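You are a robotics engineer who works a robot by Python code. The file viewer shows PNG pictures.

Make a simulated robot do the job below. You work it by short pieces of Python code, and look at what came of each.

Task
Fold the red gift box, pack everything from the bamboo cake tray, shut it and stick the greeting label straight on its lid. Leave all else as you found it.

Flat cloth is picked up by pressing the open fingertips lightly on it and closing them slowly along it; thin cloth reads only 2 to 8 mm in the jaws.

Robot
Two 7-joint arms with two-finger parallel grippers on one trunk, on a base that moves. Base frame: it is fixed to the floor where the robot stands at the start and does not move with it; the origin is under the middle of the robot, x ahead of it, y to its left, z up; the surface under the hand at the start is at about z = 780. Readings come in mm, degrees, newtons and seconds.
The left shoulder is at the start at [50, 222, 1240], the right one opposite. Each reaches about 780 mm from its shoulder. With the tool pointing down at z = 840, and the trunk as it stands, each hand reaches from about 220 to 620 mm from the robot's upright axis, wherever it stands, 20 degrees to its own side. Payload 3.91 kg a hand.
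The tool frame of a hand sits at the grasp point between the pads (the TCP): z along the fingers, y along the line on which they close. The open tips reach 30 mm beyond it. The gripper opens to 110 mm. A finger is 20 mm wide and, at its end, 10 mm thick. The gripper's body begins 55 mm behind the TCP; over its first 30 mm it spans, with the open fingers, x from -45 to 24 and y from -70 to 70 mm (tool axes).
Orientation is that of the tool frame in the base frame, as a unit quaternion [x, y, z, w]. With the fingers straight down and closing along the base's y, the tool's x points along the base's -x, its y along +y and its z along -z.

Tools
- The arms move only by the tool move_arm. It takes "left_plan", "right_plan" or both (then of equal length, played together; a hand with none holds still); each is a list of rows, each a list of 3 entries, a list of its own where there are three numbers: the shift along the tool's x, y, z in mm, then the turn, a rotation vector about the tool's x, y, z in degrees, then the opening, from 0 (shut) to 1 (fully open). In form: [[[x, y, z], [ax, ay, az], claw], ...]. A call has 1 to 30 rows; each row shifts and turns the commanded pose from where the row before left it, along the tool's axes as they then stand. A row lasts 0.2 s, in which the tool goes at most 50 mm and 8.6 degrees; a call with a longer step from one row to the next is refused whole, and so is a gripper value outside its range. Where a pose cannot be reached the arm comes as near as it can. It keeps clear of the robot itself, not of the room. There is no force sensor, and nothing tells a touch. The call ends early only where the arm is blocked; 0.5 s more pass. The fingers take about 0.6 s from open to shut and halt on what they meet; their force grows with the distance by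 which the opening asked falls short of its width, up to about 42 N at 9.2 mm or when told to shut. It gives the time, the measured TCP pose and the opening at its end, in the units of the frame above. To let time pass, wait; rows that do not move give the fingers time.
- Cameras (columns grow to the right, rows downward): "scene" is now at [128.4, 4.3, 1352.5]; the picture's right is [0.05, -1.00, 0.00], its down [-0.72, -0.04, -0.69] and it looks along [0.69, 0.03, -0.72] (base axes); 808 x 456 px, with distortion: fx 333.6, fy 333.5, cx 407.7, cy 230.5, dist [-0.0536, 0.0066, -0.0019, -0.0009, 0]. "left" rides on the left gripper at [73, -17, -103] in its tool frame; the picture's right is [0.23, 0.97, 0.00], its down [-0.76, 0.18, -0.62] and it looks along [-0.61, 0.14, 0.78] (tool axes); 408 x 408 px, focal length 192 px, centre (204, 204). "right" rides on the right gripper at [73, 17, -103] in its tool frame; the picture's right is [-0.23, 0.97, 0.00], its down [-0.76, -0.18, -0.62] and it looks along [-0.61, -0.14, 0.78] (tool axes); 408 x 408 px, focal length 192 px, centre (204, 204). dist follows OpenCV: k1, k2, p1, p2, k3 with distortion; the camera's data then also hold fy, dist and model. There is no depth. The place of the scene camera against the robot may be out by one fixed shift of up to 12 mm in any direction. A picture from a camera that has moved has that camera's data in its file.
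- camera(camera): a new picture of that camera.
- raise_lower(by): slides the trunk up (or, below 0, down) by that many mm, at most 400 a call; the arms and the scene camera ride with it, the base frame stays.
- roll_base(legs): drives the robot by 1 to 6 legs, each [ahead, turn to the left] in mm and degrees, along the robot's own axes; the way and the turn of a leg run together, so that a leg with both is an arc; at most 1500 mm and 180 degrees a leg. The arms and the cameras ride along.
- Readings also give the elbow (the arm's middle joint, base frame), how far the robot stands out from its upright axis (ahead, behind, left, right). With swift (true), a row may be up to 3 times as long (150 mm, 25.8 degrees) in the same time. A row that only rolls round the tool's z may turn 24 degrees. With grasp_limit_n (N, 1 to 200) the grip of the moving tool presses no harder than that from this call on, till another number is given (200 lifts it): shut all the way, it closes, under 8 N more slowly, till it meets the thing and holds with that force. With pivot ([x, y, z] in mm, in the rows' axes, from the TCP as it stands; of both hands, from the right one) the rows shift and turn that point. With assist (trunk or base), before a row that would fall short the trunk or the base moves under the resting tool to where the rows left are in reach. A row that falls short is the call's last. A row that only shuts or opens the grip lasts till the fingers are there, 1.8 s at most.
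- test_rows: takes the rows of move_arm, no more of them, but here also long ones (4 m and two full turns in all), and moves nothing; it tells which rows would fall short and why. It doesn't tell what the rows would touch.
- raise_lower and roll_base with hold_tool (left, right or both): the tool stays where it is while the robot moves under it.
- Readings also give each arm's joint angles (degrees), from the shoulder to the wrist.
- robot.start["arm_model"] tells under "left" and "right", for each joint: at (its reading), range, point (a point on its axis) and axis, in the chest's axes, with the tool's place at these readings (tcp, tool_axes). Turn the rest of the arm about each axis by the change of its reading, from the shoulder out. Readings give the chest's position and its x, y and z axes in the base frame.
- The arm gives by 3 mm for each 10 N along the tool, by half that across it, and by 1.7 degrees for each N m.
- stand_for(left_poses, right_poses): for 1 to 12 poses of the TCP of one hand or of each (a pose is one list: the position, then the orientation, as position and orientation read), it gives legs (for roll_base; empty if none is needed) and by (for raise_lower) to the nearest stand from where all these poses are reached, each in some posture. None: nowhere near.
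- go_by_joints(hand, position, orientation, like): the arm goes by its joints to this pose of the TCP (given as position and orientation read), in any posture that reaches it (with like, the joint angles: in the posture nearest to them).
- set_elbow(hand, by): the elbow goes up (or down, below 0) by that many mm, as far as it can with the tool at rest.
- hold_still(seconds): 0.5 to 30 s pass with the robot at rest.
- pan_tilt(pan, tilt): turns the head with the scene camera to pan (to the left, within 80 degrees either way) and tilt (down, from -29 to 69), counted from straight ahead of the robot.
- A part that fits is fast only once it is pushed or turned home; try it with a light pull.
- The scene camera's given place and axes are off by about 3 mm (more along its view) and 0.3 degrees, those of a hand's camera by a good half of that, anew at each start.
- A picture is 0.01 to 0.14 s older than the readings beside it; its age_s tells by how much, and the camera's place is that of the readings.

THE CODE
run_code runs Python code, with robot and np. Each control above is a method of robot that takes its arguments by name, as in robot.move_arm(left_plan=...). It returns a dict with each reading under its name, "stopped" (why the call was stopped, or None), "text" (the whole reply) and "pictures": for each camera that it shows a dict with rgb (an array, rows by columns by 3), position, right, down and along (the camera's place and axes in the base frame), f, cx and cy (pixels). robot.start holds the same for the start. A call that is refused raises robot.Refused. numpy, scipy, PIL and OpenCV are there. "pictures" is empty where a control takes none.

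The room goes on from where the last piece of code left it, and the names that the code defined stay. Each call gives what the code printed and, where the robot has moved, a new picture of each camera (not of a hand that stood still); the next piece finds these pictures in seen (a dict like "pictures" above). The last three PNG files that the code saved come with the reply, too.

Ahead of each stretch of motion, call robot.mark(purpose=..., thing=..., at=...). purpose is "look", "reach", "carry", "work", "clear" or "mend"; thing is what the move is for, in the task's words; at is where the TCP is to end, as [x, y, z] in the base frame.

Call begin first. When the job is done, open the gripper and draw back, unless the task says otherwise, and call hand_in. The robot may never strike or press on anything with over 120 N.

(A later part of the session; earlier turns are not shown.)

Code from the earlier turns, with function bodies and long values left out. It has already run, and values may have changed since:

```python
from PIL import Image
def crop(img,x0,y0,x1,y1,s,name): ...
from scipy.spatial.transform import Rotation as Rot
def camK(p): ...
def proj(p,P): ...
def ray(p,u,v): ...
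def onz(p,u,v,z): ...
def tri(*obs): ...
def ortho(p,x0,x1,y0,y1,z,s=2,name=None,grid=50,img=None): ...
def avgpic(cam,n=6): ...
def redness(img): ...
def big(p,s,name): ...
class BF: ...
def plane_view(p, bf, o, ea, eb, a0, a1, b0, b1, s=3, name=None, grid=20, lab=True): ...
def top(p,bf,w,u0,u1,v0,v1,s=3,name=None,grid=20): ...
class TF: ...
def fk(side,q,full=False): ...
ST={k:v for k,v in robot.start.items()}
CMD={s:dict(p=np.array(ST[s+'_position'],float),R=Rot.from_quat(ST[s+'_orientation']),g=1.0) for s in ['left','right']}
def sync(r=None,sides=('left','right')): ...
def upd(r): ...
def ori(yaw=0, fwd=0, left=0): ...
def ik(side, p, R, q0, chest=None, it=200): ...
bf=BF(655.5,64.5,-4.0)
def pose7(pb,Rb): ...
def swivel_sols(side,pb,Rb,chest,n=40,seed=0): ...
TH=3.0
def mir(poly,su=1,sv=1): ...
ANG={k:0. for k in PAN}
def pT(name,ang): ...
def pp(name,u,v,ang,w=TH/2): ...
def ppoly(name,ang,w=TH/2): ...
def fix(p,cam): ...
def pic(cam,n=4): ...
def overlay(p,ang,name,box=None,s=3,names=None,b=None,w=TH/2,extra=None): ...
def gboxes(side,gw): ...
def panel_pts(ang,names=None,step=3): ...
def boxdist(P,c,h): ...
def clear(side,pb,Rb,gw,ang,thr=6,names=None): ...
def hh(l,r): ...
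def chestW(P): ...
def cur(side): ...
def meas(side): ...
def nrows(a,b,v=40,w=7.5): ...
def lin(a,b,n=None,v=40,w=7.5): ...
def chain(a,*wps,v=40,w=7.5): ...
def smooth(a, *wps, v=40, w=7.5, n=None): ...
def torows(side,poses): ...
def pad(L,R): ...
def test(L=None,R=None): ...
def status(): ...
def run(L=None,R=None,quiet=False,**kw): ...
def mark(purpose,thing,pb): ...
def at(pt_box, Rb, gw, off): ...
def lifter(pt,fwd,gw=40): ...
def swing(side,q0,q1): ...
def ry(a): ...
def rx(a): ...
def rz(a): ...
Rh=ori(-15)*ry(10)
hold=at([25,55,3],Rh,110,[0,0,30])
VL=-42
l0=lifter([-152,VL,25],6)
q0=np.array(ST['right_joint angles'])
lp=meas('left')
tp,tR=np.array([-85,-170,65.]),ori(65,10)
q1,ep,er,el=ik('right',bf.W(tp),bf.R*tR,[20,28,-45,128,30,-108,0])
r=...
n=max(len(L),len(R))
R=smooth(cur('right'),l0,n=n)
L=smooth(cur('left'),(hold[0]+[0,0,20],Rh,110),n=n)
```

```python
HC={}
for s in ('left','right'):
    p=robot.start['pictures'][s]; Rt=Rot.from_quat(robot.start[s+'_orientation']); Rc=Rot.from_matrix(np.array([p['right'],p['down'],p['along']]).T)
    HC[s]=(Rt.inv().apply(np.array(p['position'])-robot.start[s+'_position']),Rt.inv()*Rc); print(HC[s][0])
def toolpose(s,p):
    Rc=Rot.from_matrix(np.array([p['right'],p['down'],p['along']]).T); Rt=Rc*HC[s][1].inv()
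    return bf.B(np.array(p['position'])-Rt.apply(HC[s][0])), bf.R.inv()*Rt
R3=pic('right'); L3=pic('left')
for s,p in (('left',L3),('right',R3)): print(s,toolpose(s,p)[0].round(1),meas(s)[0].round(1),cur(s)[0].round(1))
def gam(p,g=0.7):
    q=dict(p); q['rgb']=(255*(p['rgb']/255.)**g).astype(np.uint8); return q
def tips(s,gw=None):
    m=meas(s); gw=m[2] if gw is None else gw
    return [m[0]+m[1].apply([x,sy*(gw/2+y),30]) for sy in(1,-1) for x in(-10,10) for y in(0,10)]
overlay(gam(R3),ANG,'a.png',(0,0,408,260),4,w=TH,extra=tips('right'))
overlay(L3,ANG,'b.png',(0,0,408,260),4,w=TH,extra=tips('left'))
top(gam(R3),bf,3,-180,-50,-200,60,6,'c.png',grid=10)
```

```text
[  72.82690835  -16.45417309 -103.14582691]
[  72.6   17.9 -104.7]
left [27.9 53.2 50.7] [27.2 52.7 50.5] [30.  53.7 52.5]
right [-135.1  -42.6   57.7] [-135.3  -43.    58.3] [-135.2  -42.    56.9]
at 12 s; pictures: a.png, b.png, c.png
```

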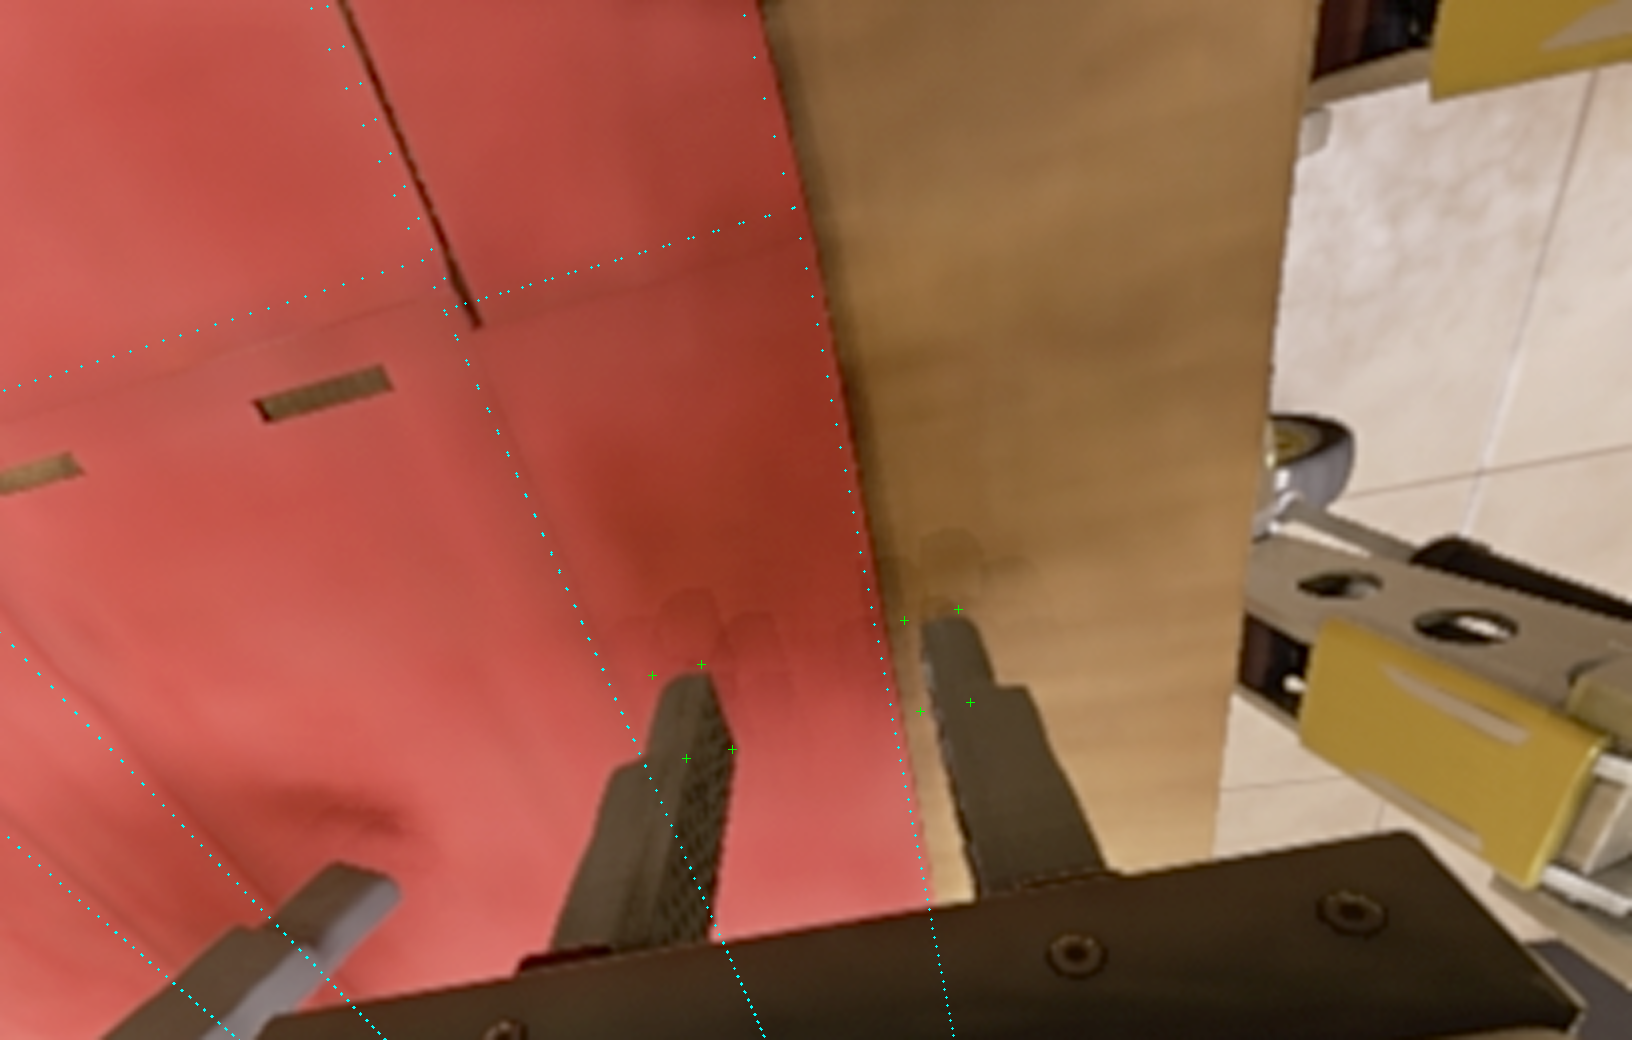

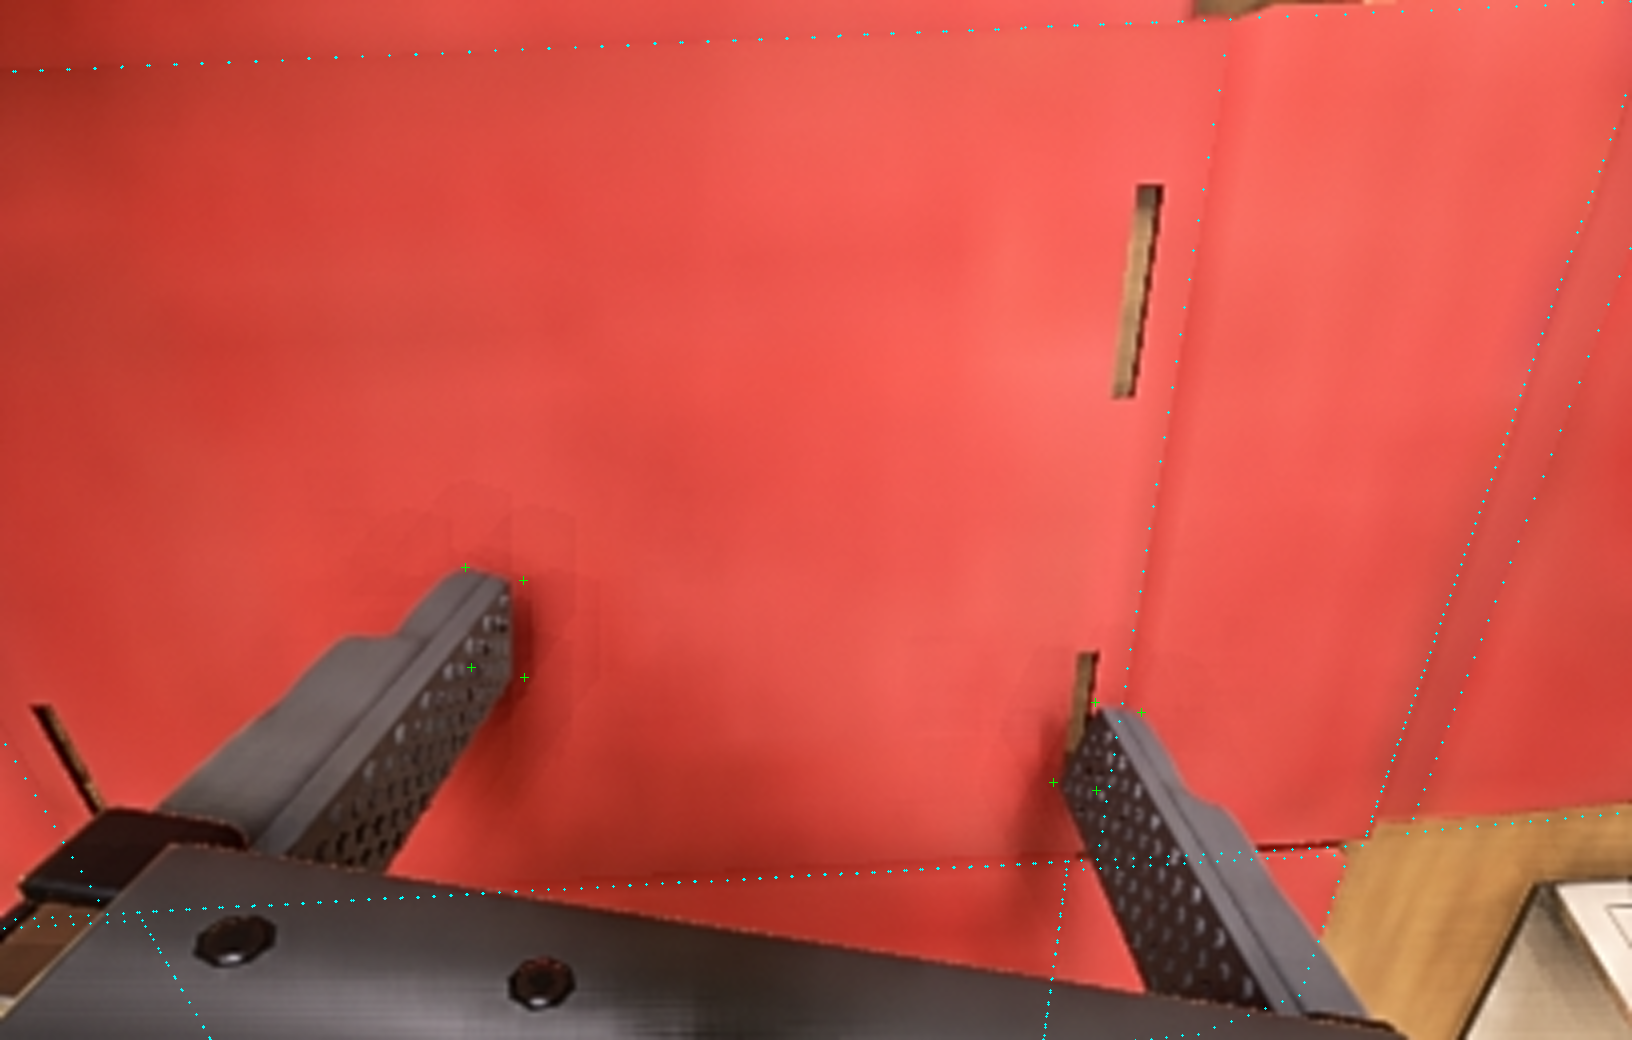

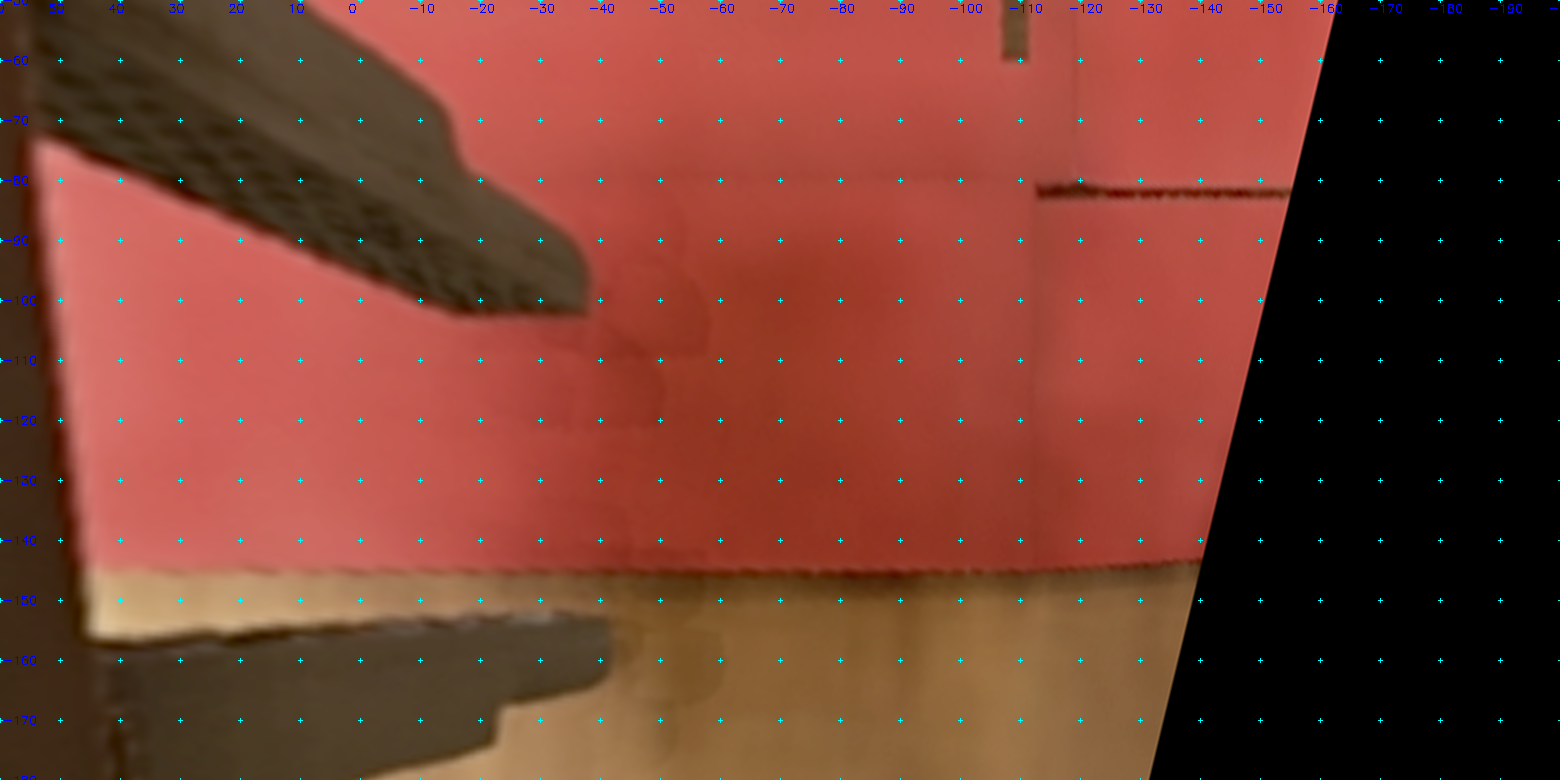

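```python
CMD['left']['p']=bf.W([27.6,53,50.6])
hp=at([24,53,-2],Rh,110,[0,0,30])
l1=lifter([-150,VL,0],6)
mark("reach","red gift box, front wall",l1[0])
L=chain(cur('left'),(hp[0]+[0,0,8],Rh,110,1),hp+(2,)); R=chain(cur('right'),lifter([-151,VL,7],6)+(1,),l1+(2,))
run(L,R)
R4=pic('right'); L4=pic('left')
for s,p in (('left',L4),('right',R4)): print(s,toolpose(s,p)[0].round(1),meas(s)[0].round(1),cur(s)[0].round(1))
overlay(gam(R4),ANG,'a.png',(120,80,320,240),7,w=TH,names=[])
overlay(L4,ANG,'b.png',(0,0,408,260),4,w=TH,names=[])
```

```text
left meas [28.6 51.3 30.4] err [-0.4 -0.3  2.9] rot [-0.1 -0.1 -0.2] w 110.3 q [  81.   17. -112.   79.  -87.   71. -132.] elbow [ 612.  339. 1126.]
right meas [-135.2  -42.5   30.6] err [-1.9 -0.5 -1.3] rot [-0.3 -0.2  0.3] w 39.6 q [  32.   20.  -75.  119.   31. -105.   -8.] elbow [ 438. -239.  941.]
clock 12.8 chest [254.2, 77.4, 1181.2]
left [29.  50.6 30.7] [28.6 51.3 30.4] [29.  51.7 27.5]
right [-134.   -42.8   32.7] [-135.2  -42.5   30.6] [-133.2  -42.    31.9]
at 13 s; pictures: scene, right, left, a.png, b.png
```

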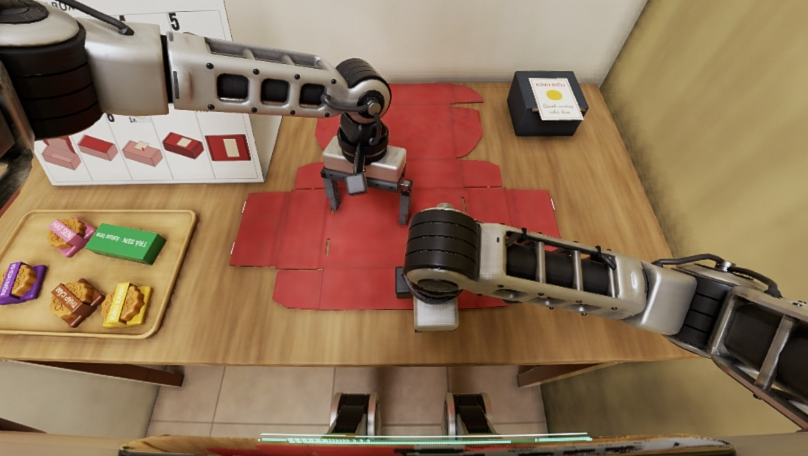

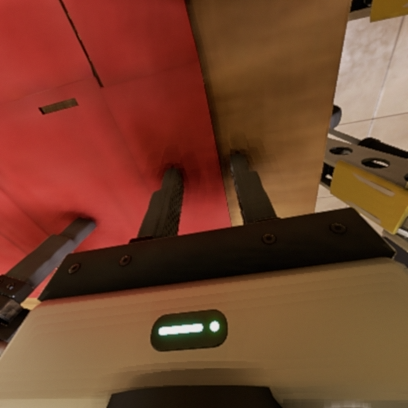

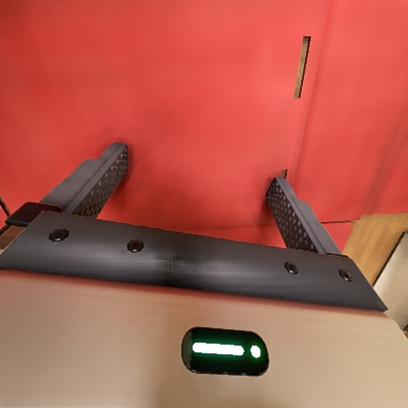

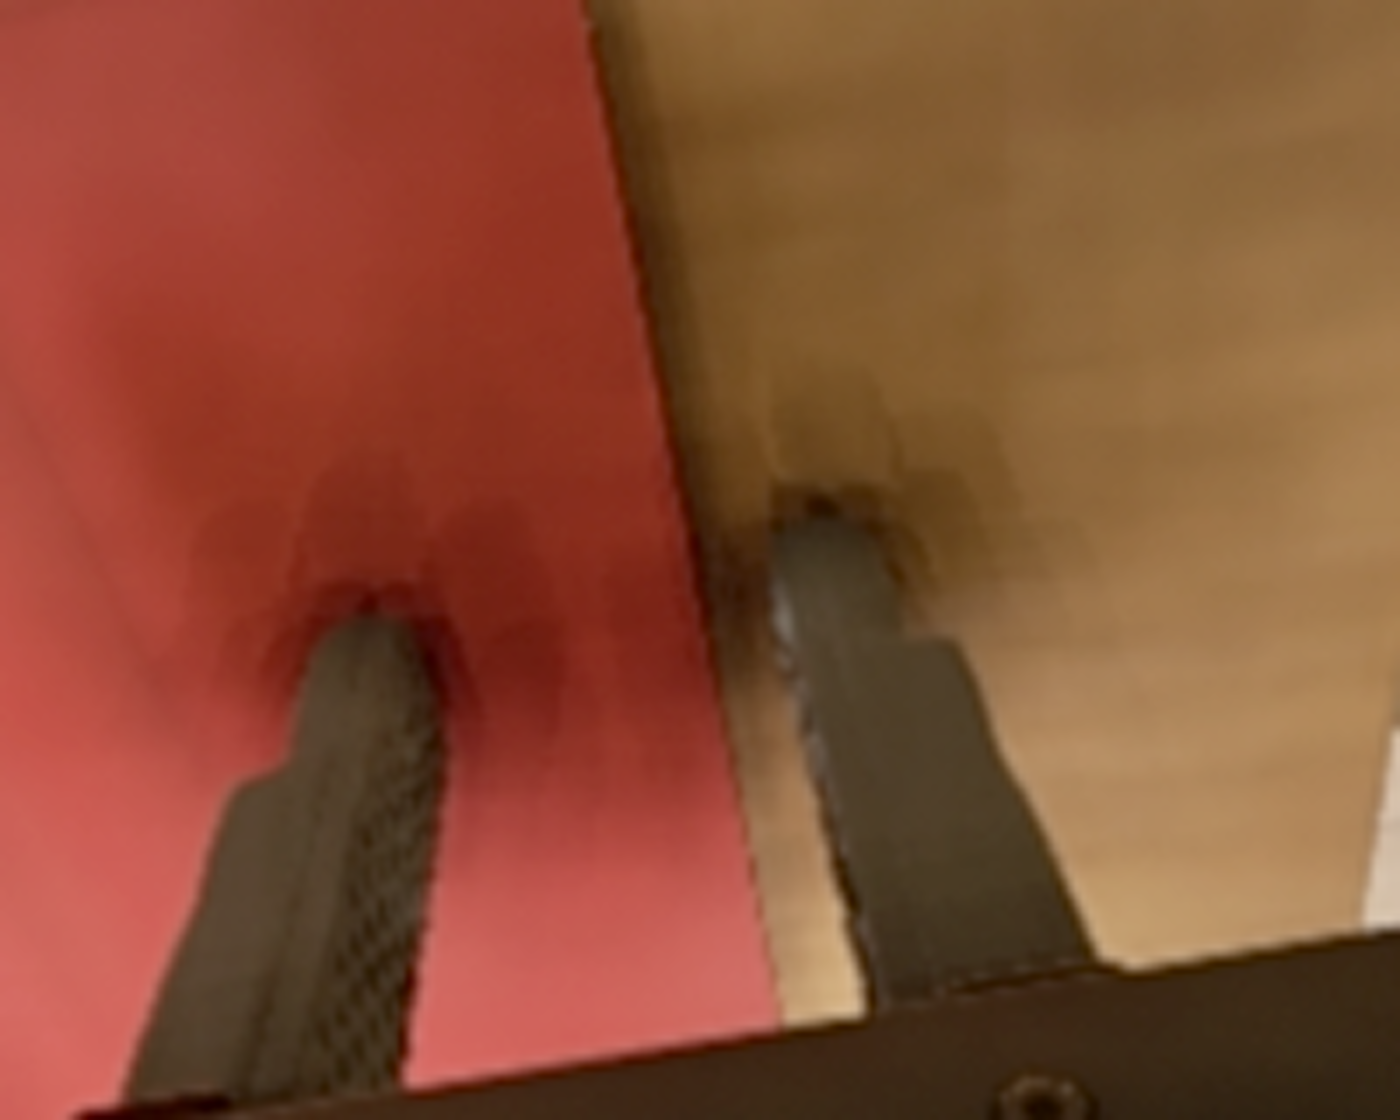

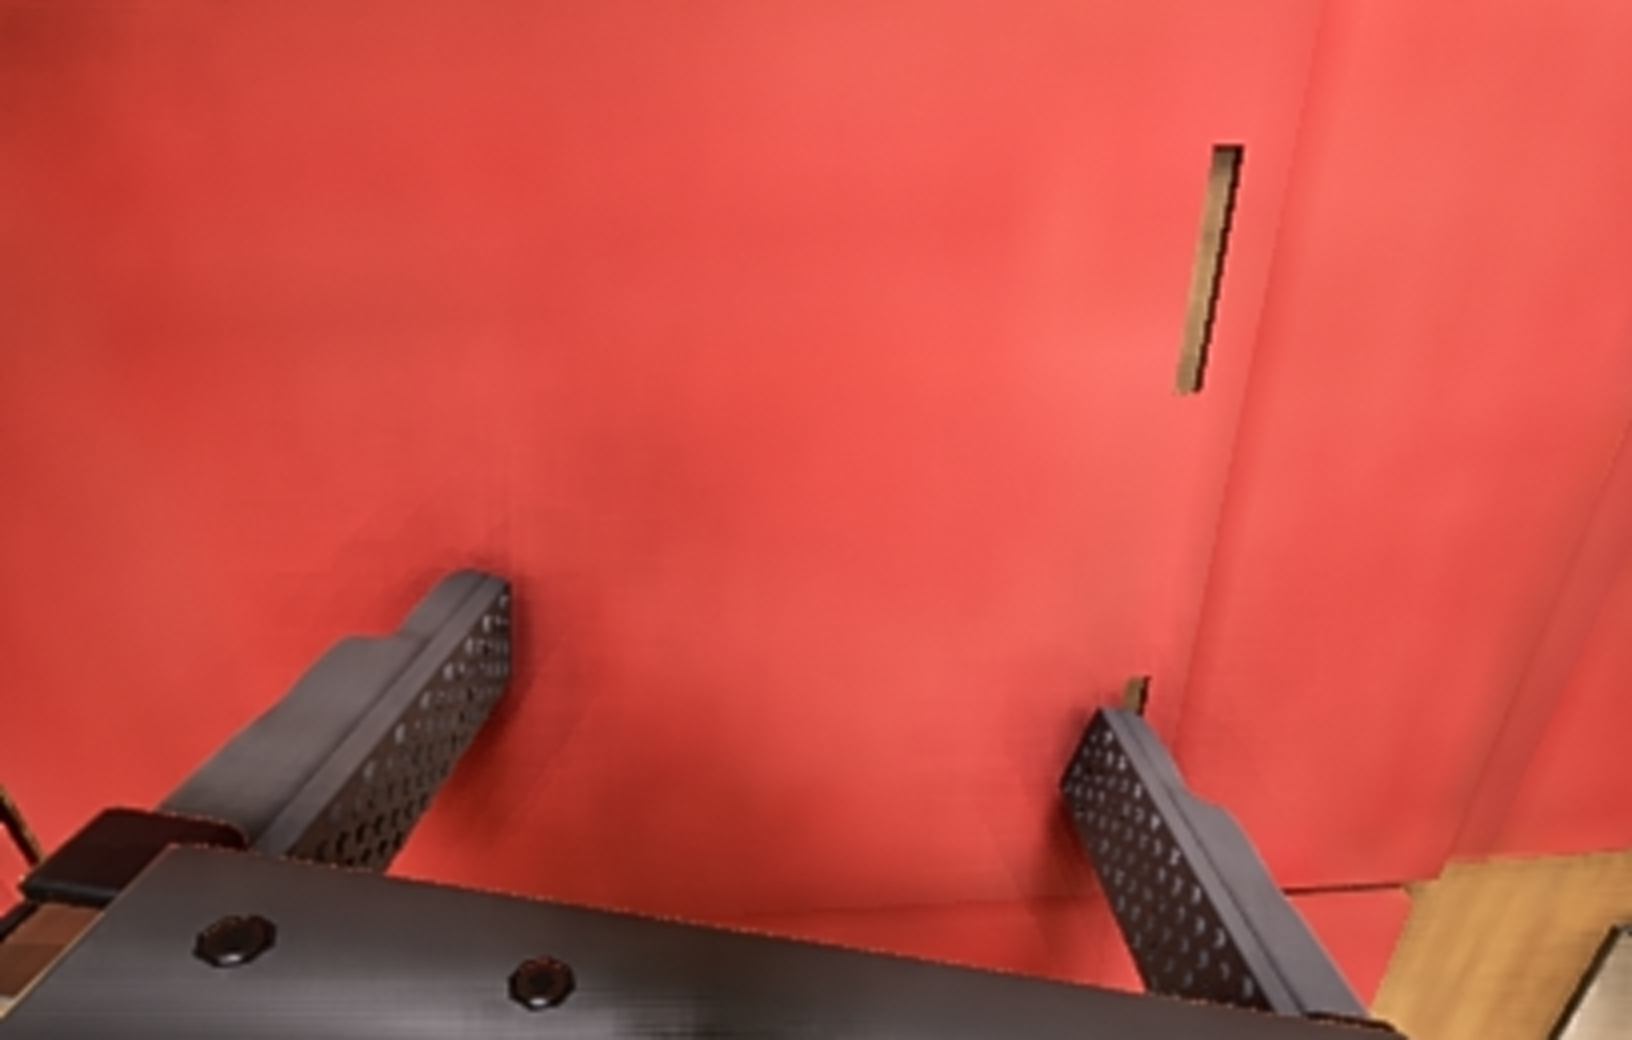

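```python
bf=BF(655.5,64.5,-4.0,780.)
mark("work","red gift box, front wall",[-115,VL,62])
R=chain(cur('right'),lifter([-146,VL,0.3],8)+(1,),lifter([-140,VL,0.5],8)+(2,))
R+=[lifter([-77-63*np.cos(np.radians(t)),VL,0.5+63*np.sin(np.radians(t))],8) for t in (2,5,9,14,19,25)]
run(None,R)
R5=pic('right'); overlay(gam(R5),ANG,'a.png',(0,0,408,260),4,w=TH,names=['base','front'])
```

```text
left meas [29.  51.1 33.4] err [-0.  -0.5  2.9] rot [-0.1 -0.1 -0.1] w 110.3 q [  81.   17. -112.   79.  -86.   71. -132.] elbow [ 612.  339. 1126.]
right meas [-119.2  -43.1   59.4] err [-0.7 -1.1 -0.2] rot [-0.3  0.1  0.4] w 39.6 q [  37.   19.  -75.  121.   35. -107.   -7.] elbow [ 457. -242.  954.]
clock 15.0 chest [254.2, 77.3, 1180.9]
at 15 s; pictures: scene, right, a.png
```

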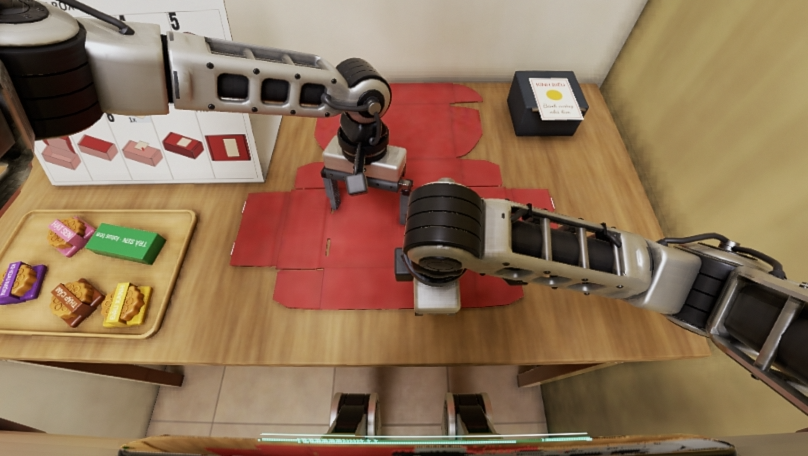

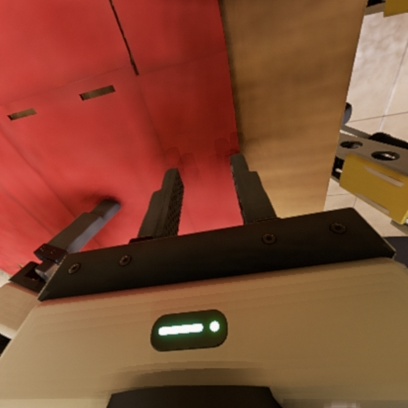

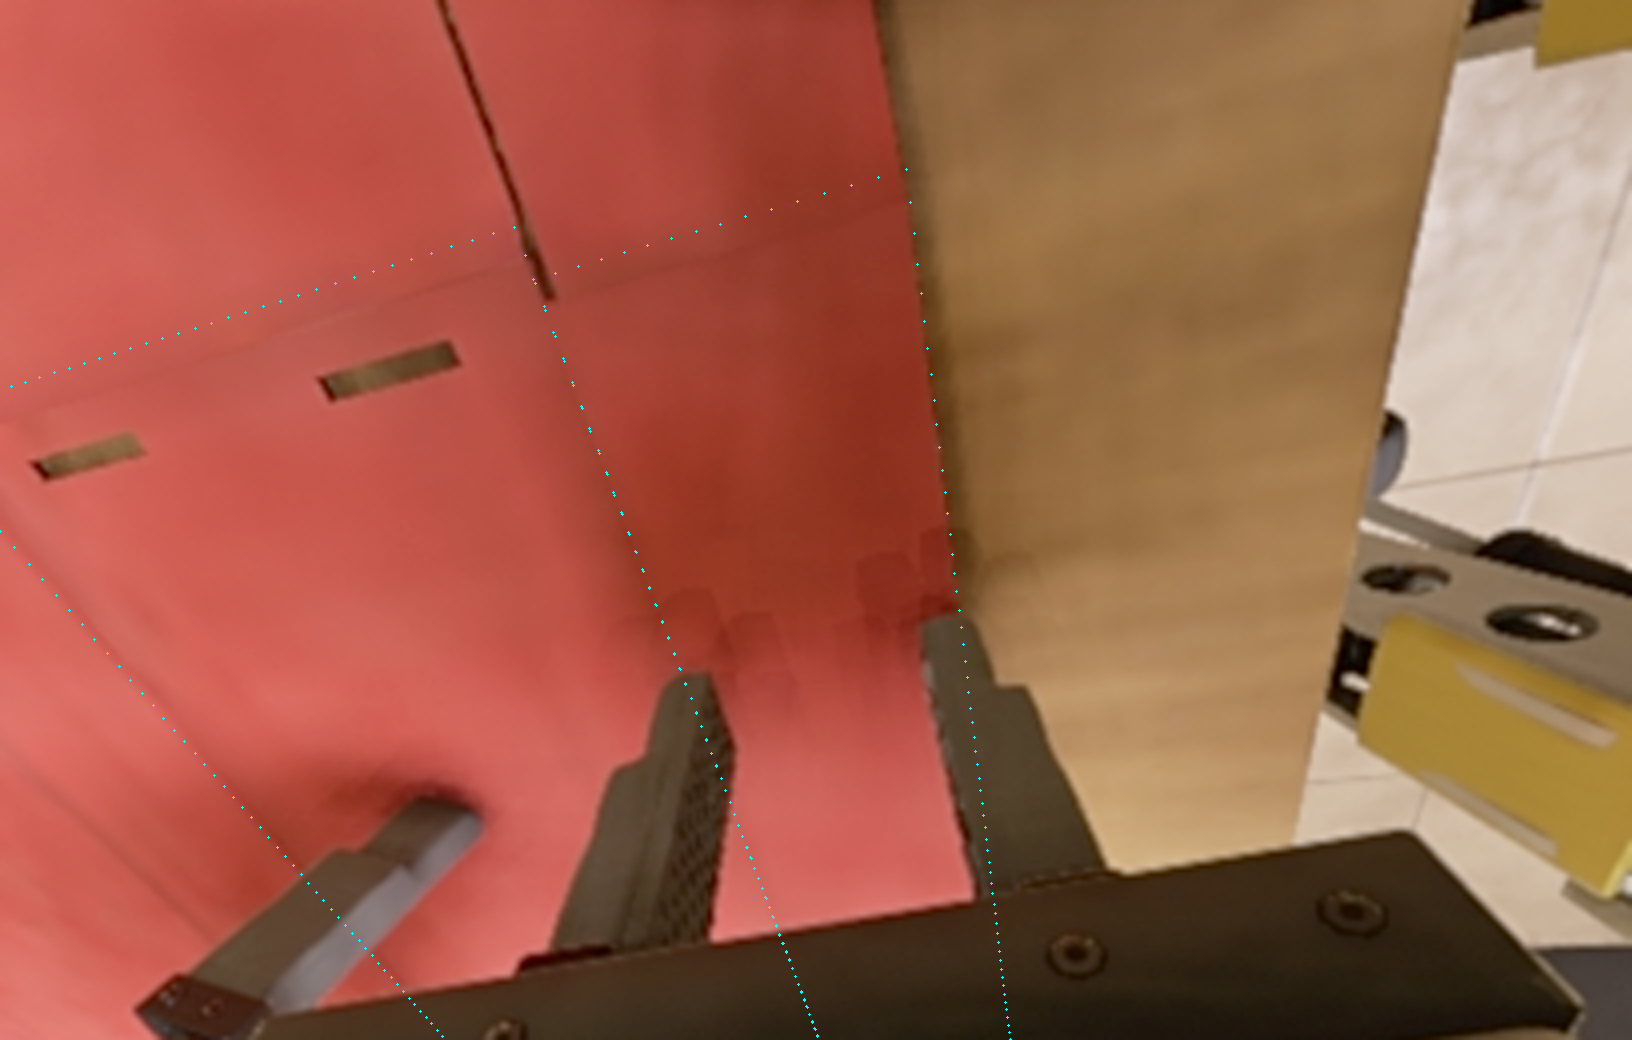

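```python
L5=pic('left'); S5=pic('scene')
a=top(L4,bf,3,-80,100,-130,210,4,grid=0); b=top(L5,bf,3,-80,100,-130,210,4,grid=0)
Image.fromarray(np.vstack([b,np.clip(128+3*(a.astype(int)-b),0,255).astype(np.uint8)])).save('a.png')
ims=[top(gam(p),bf,3,-160,70,-150,-40,5,grid=10) for p in (R3,R4,R5)]
Image.fromarray(np.hstack(ims)).save('b.png')
for p in (R3,R4,R5): print(bf.B(p['position']).round(1))
```

```text
[-163.9 -114.5  163.5]
[-162.8 -115.1  138.1]
[-150.  -114.5  159.1]
at 15 s; pictures: a.png, b.png
```

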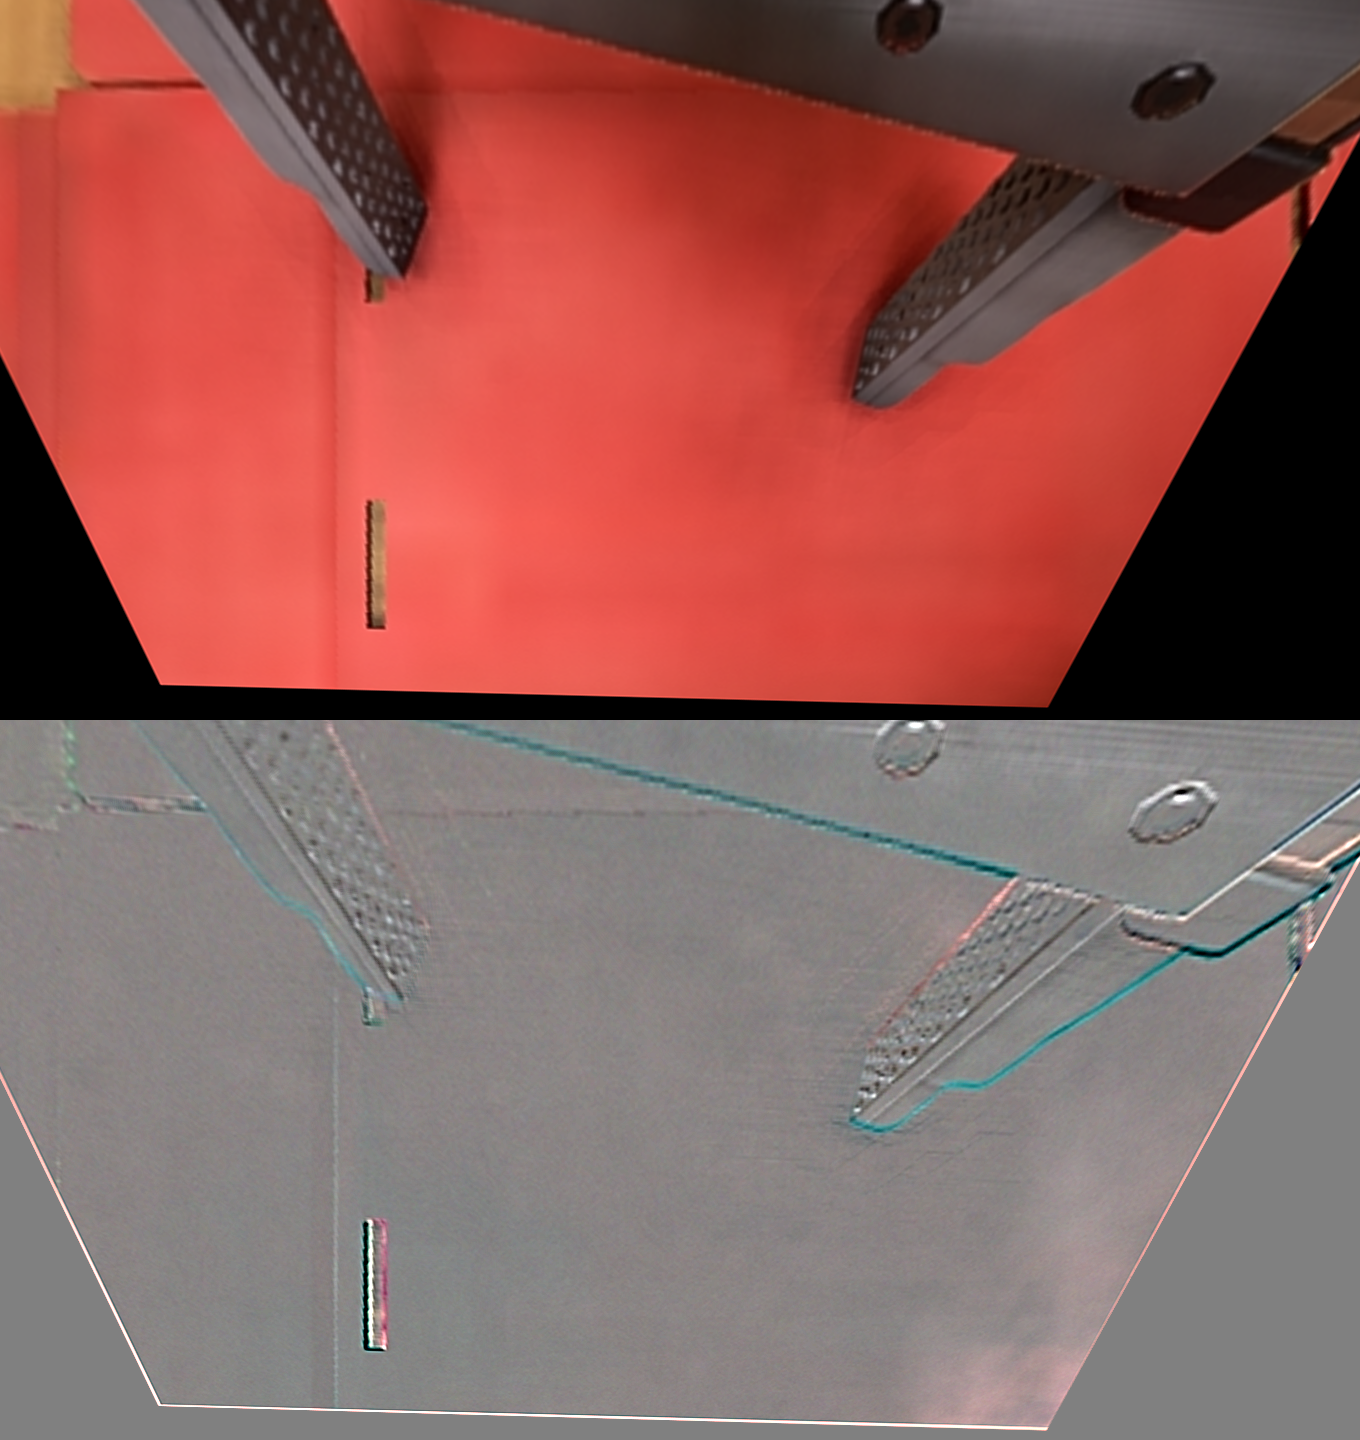

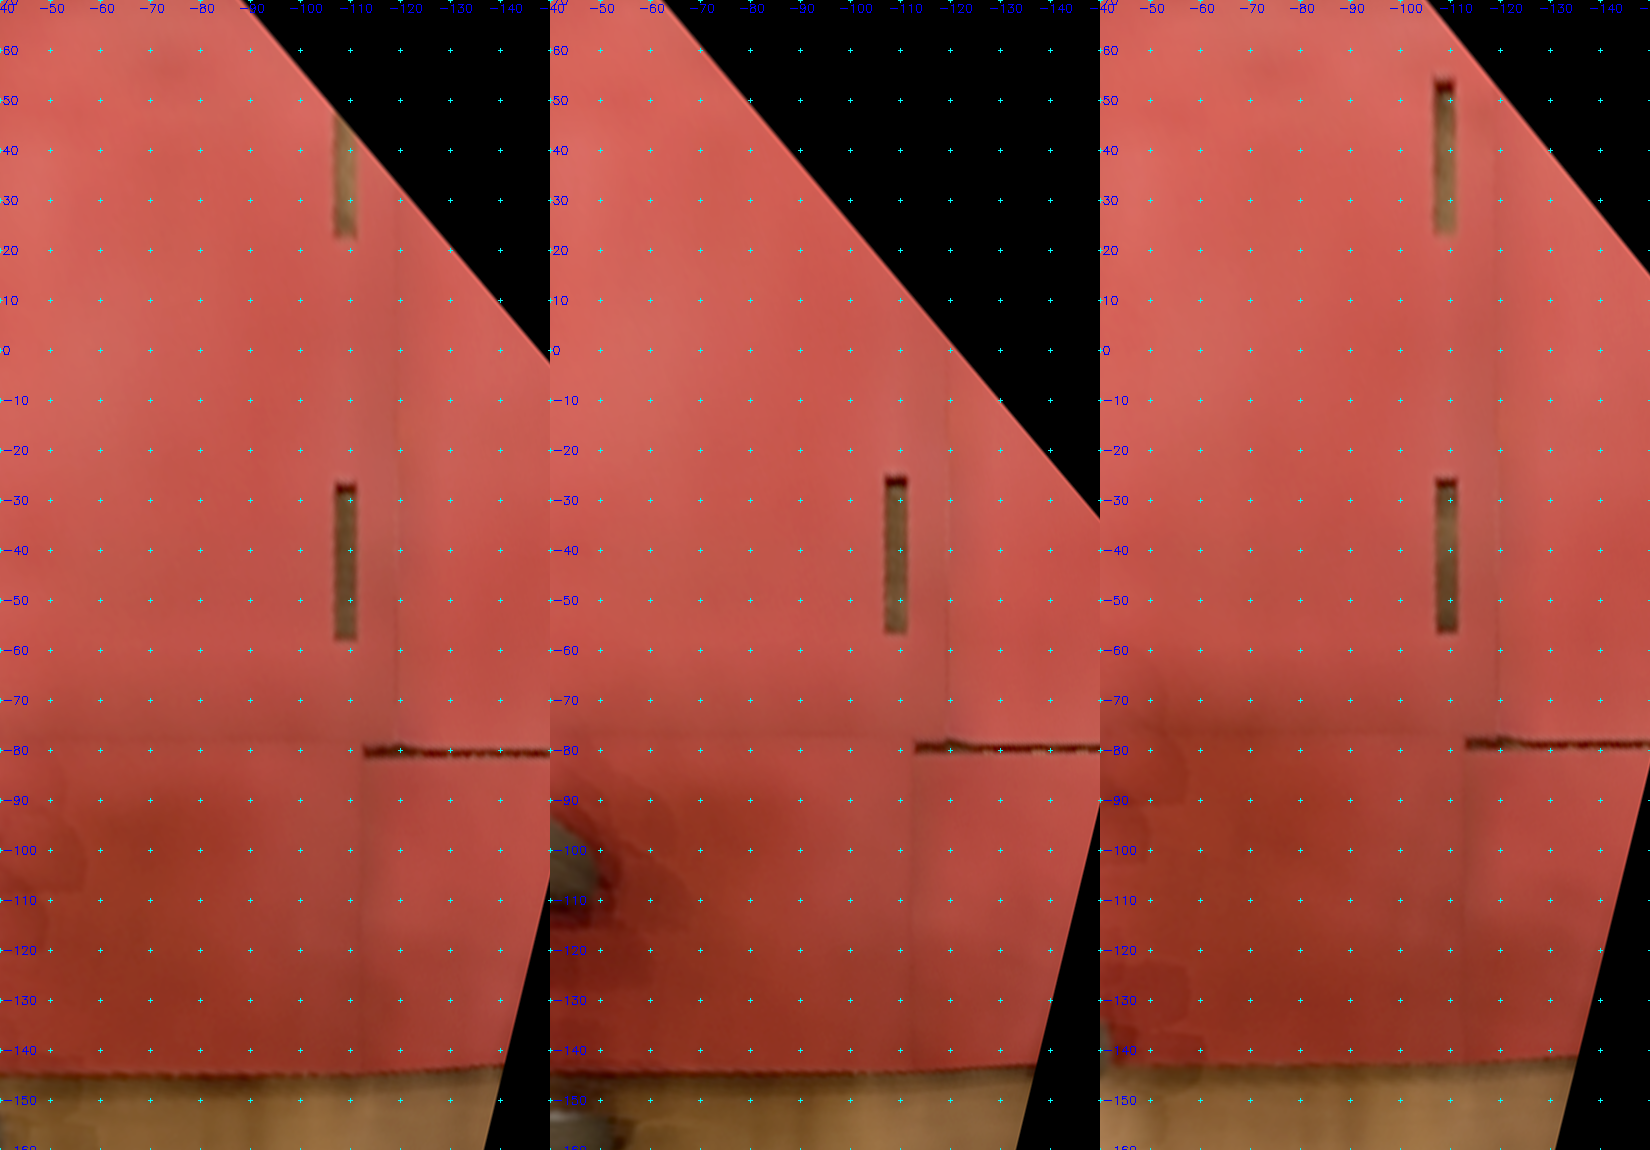

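```python
mark("mend","red gift box, front wall",[-120,VL,33])
c=cur('left')
R=chain(cur('right'),lifter([-147,VL,12],10)+(1,),lifter([-147,VL,1.0],10)+(2,),lifter([-136.5,VL,1.0],10)+(3,))
L=chain(c,(c[0]+[0,0,-1.5],c[1],110,3))
run(L,R)
R6=pic('right'); L6=pic('left')
overlay(gam(R6),ANG,'a.png',(120,80,320,240),7,w=TH,names=[])
ims=[top(gam(p),bf,3,-160,70,-150,-20,5,grid=10) for p in (R5,R6)]
Image.fromarray(np.hstack(ims)).save('b.png')
for s,p in (('left',L6),('right',R6)): print(s,toolpose(s,p)[0].round(1),meas(s)[0].round(1),cur(s)[0].round(1))
```

```text
left meas [29.9 51.1 34.7] err [ 0.9 -0.5  5.7] rot [-0.2 -0.1 -0. ] w 110.3 q [  81.   17. -112.   79.  -86.   71. -132.] elbow [ 611.  340. 1122.]
right meas [-126.3  -42.1   35. ] err [-4.3 -0.1  1. ] rot [-0.3  0.8  0.5] w 40.4 q [  35.   20.  -78.  119.   30. -103.   -7.] elbow [ 445. -245.  947.]
clock 16.5 chest [252.4, 77.7, 1180.7]
left [30.1 51.9 34. ] [29.9 51.1 34.7] [29.  51.7 29. ]
right [-125.9  -42.3   33.9] [-126.3  -42.1   35. ] [-122.  -42.   34.]
at 17 s; pictures: scene, right, a.png, b.png
```

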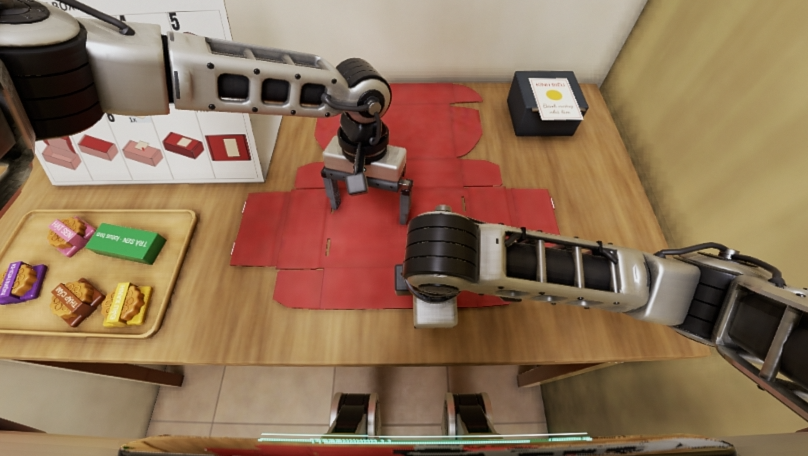

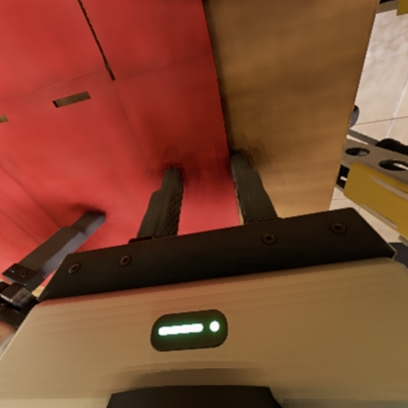

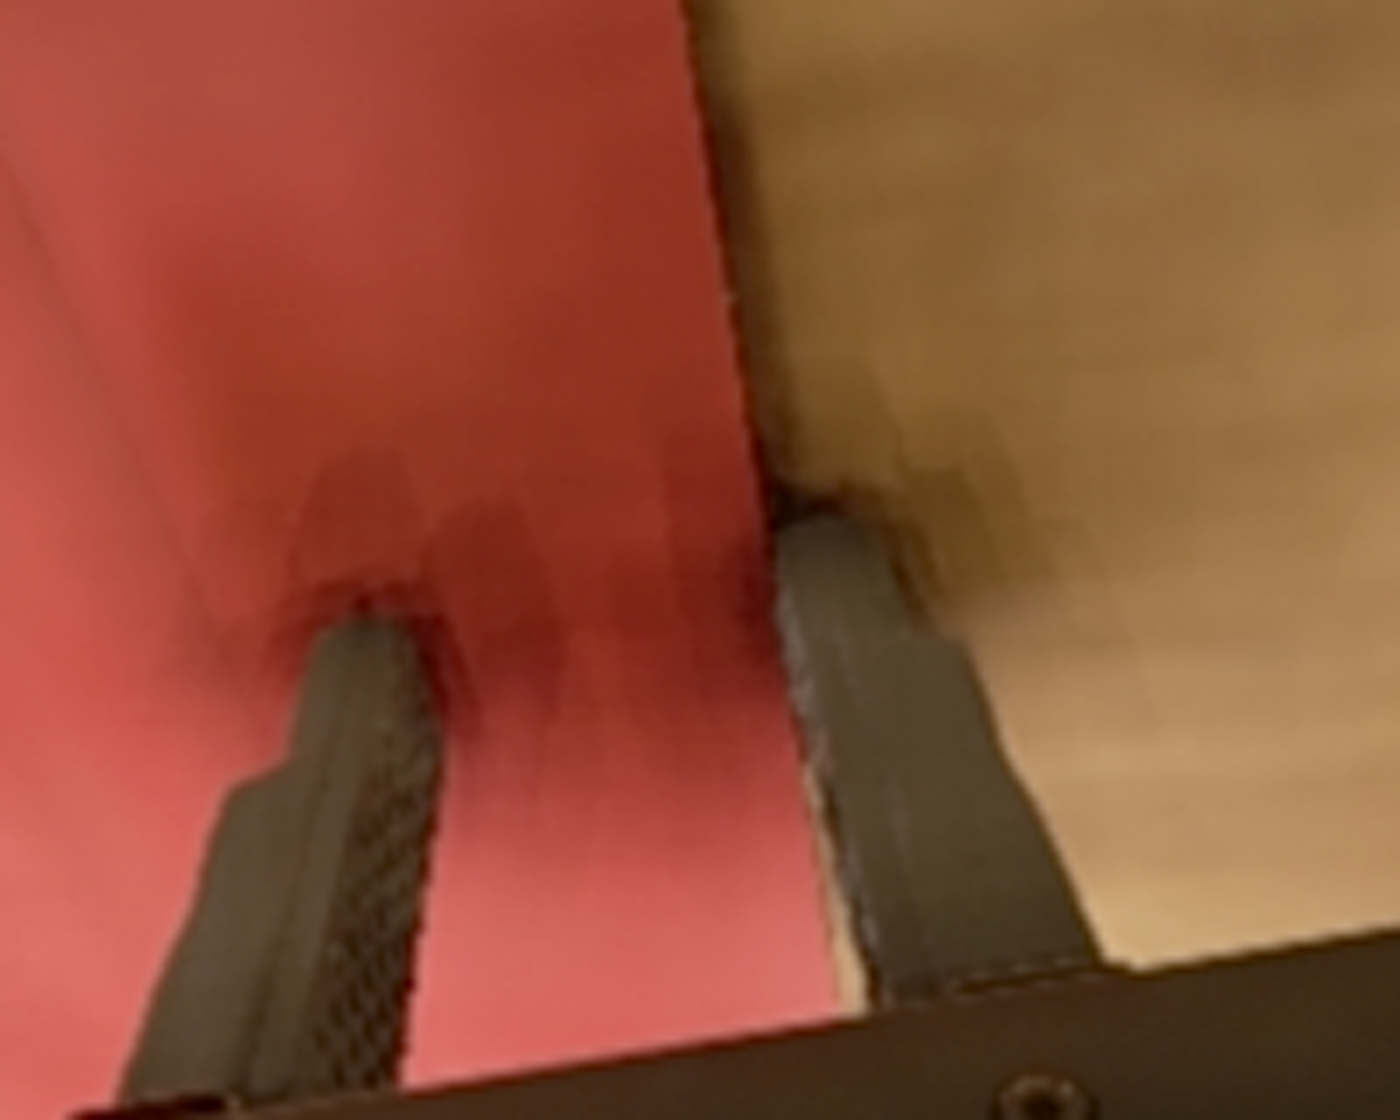

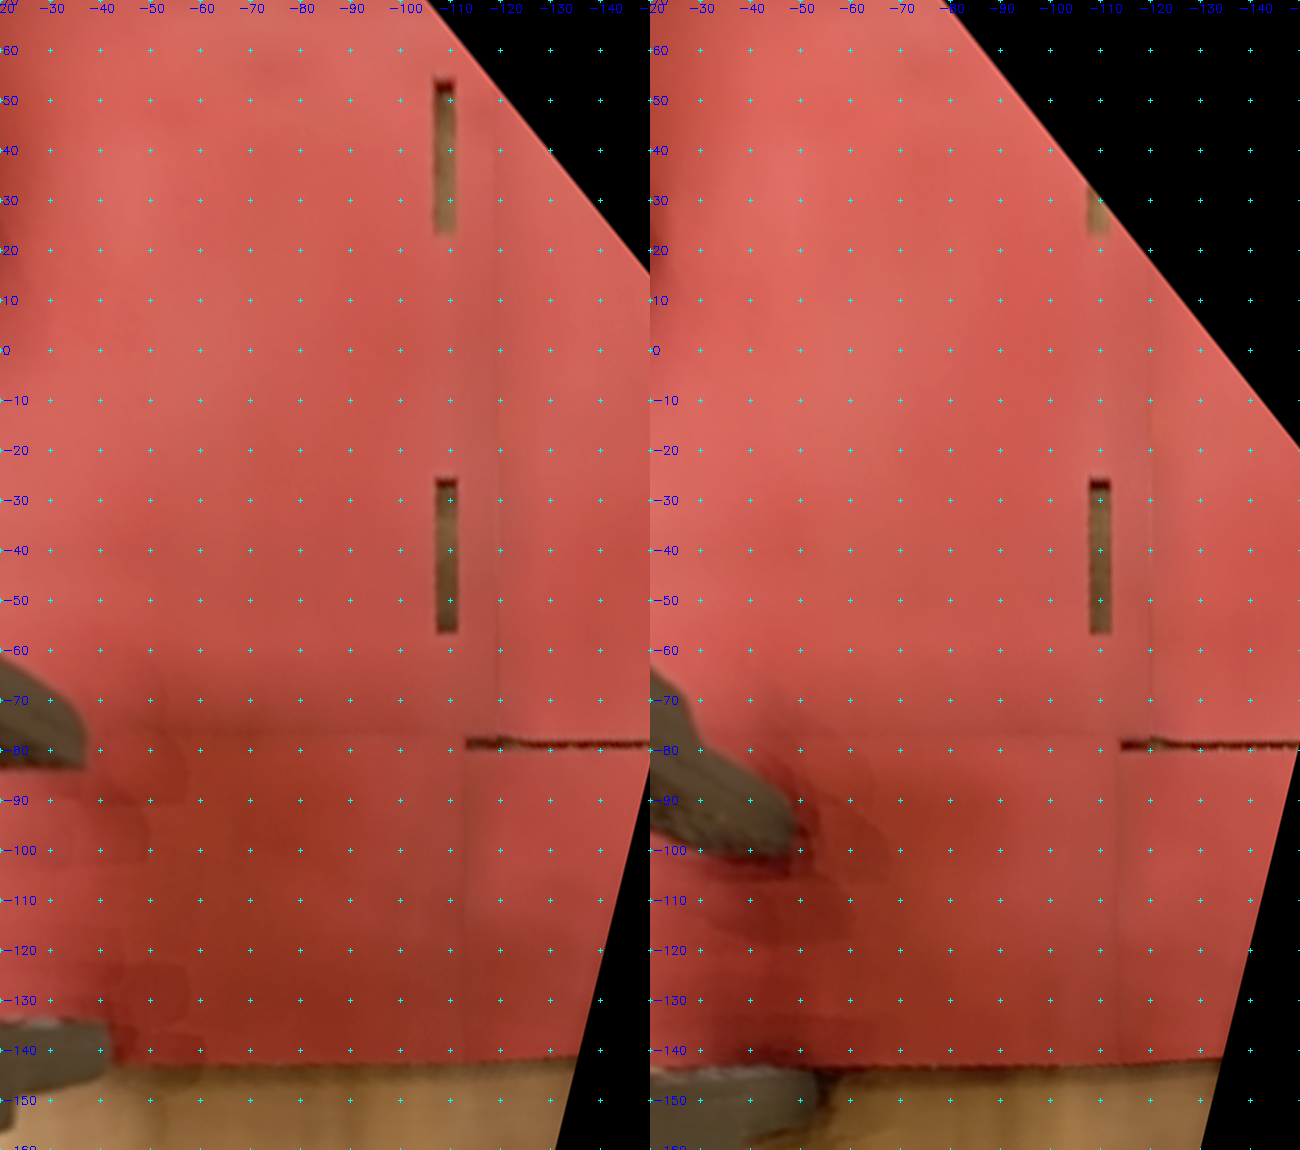

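```python
mark("work","red gift box, front wall",[-115,VL,57])
R=[lifter([-77-59.3*np.cos(np.radians(t)),VL,1+63*np.sin(np.radians(t))],10) for t in (2,5,9,14,20)]
run(None,R)
R7=pic('right'); overlay(gam(R7),dict(front=20),'a.png',(0,0,408,260),4,w=TH,names=['base','front'])
```

```text
left meas [30.9 50.8 33.3] err [ 1.9 -0.9  4.3] rot [-0.1 -0.3 -0.1] w 110.3 q [  81.   17. -112.   79.  -87.   71. -132.] elbow [ 612.  341. 1128.]
right meas [-118.4  -42.4   55. ] err [-0.2 -0.4 -0.6] rot [-0.2  0.   0.2] w 39.5 q [  37.   20.  -76.  121.   32. -106.   -6.] elbow [ 455. -242.  952.]
clock 17.9 chest [253.6, 76.4, 1181.4]
at 18 s; pictures: scene, right, a.png
```

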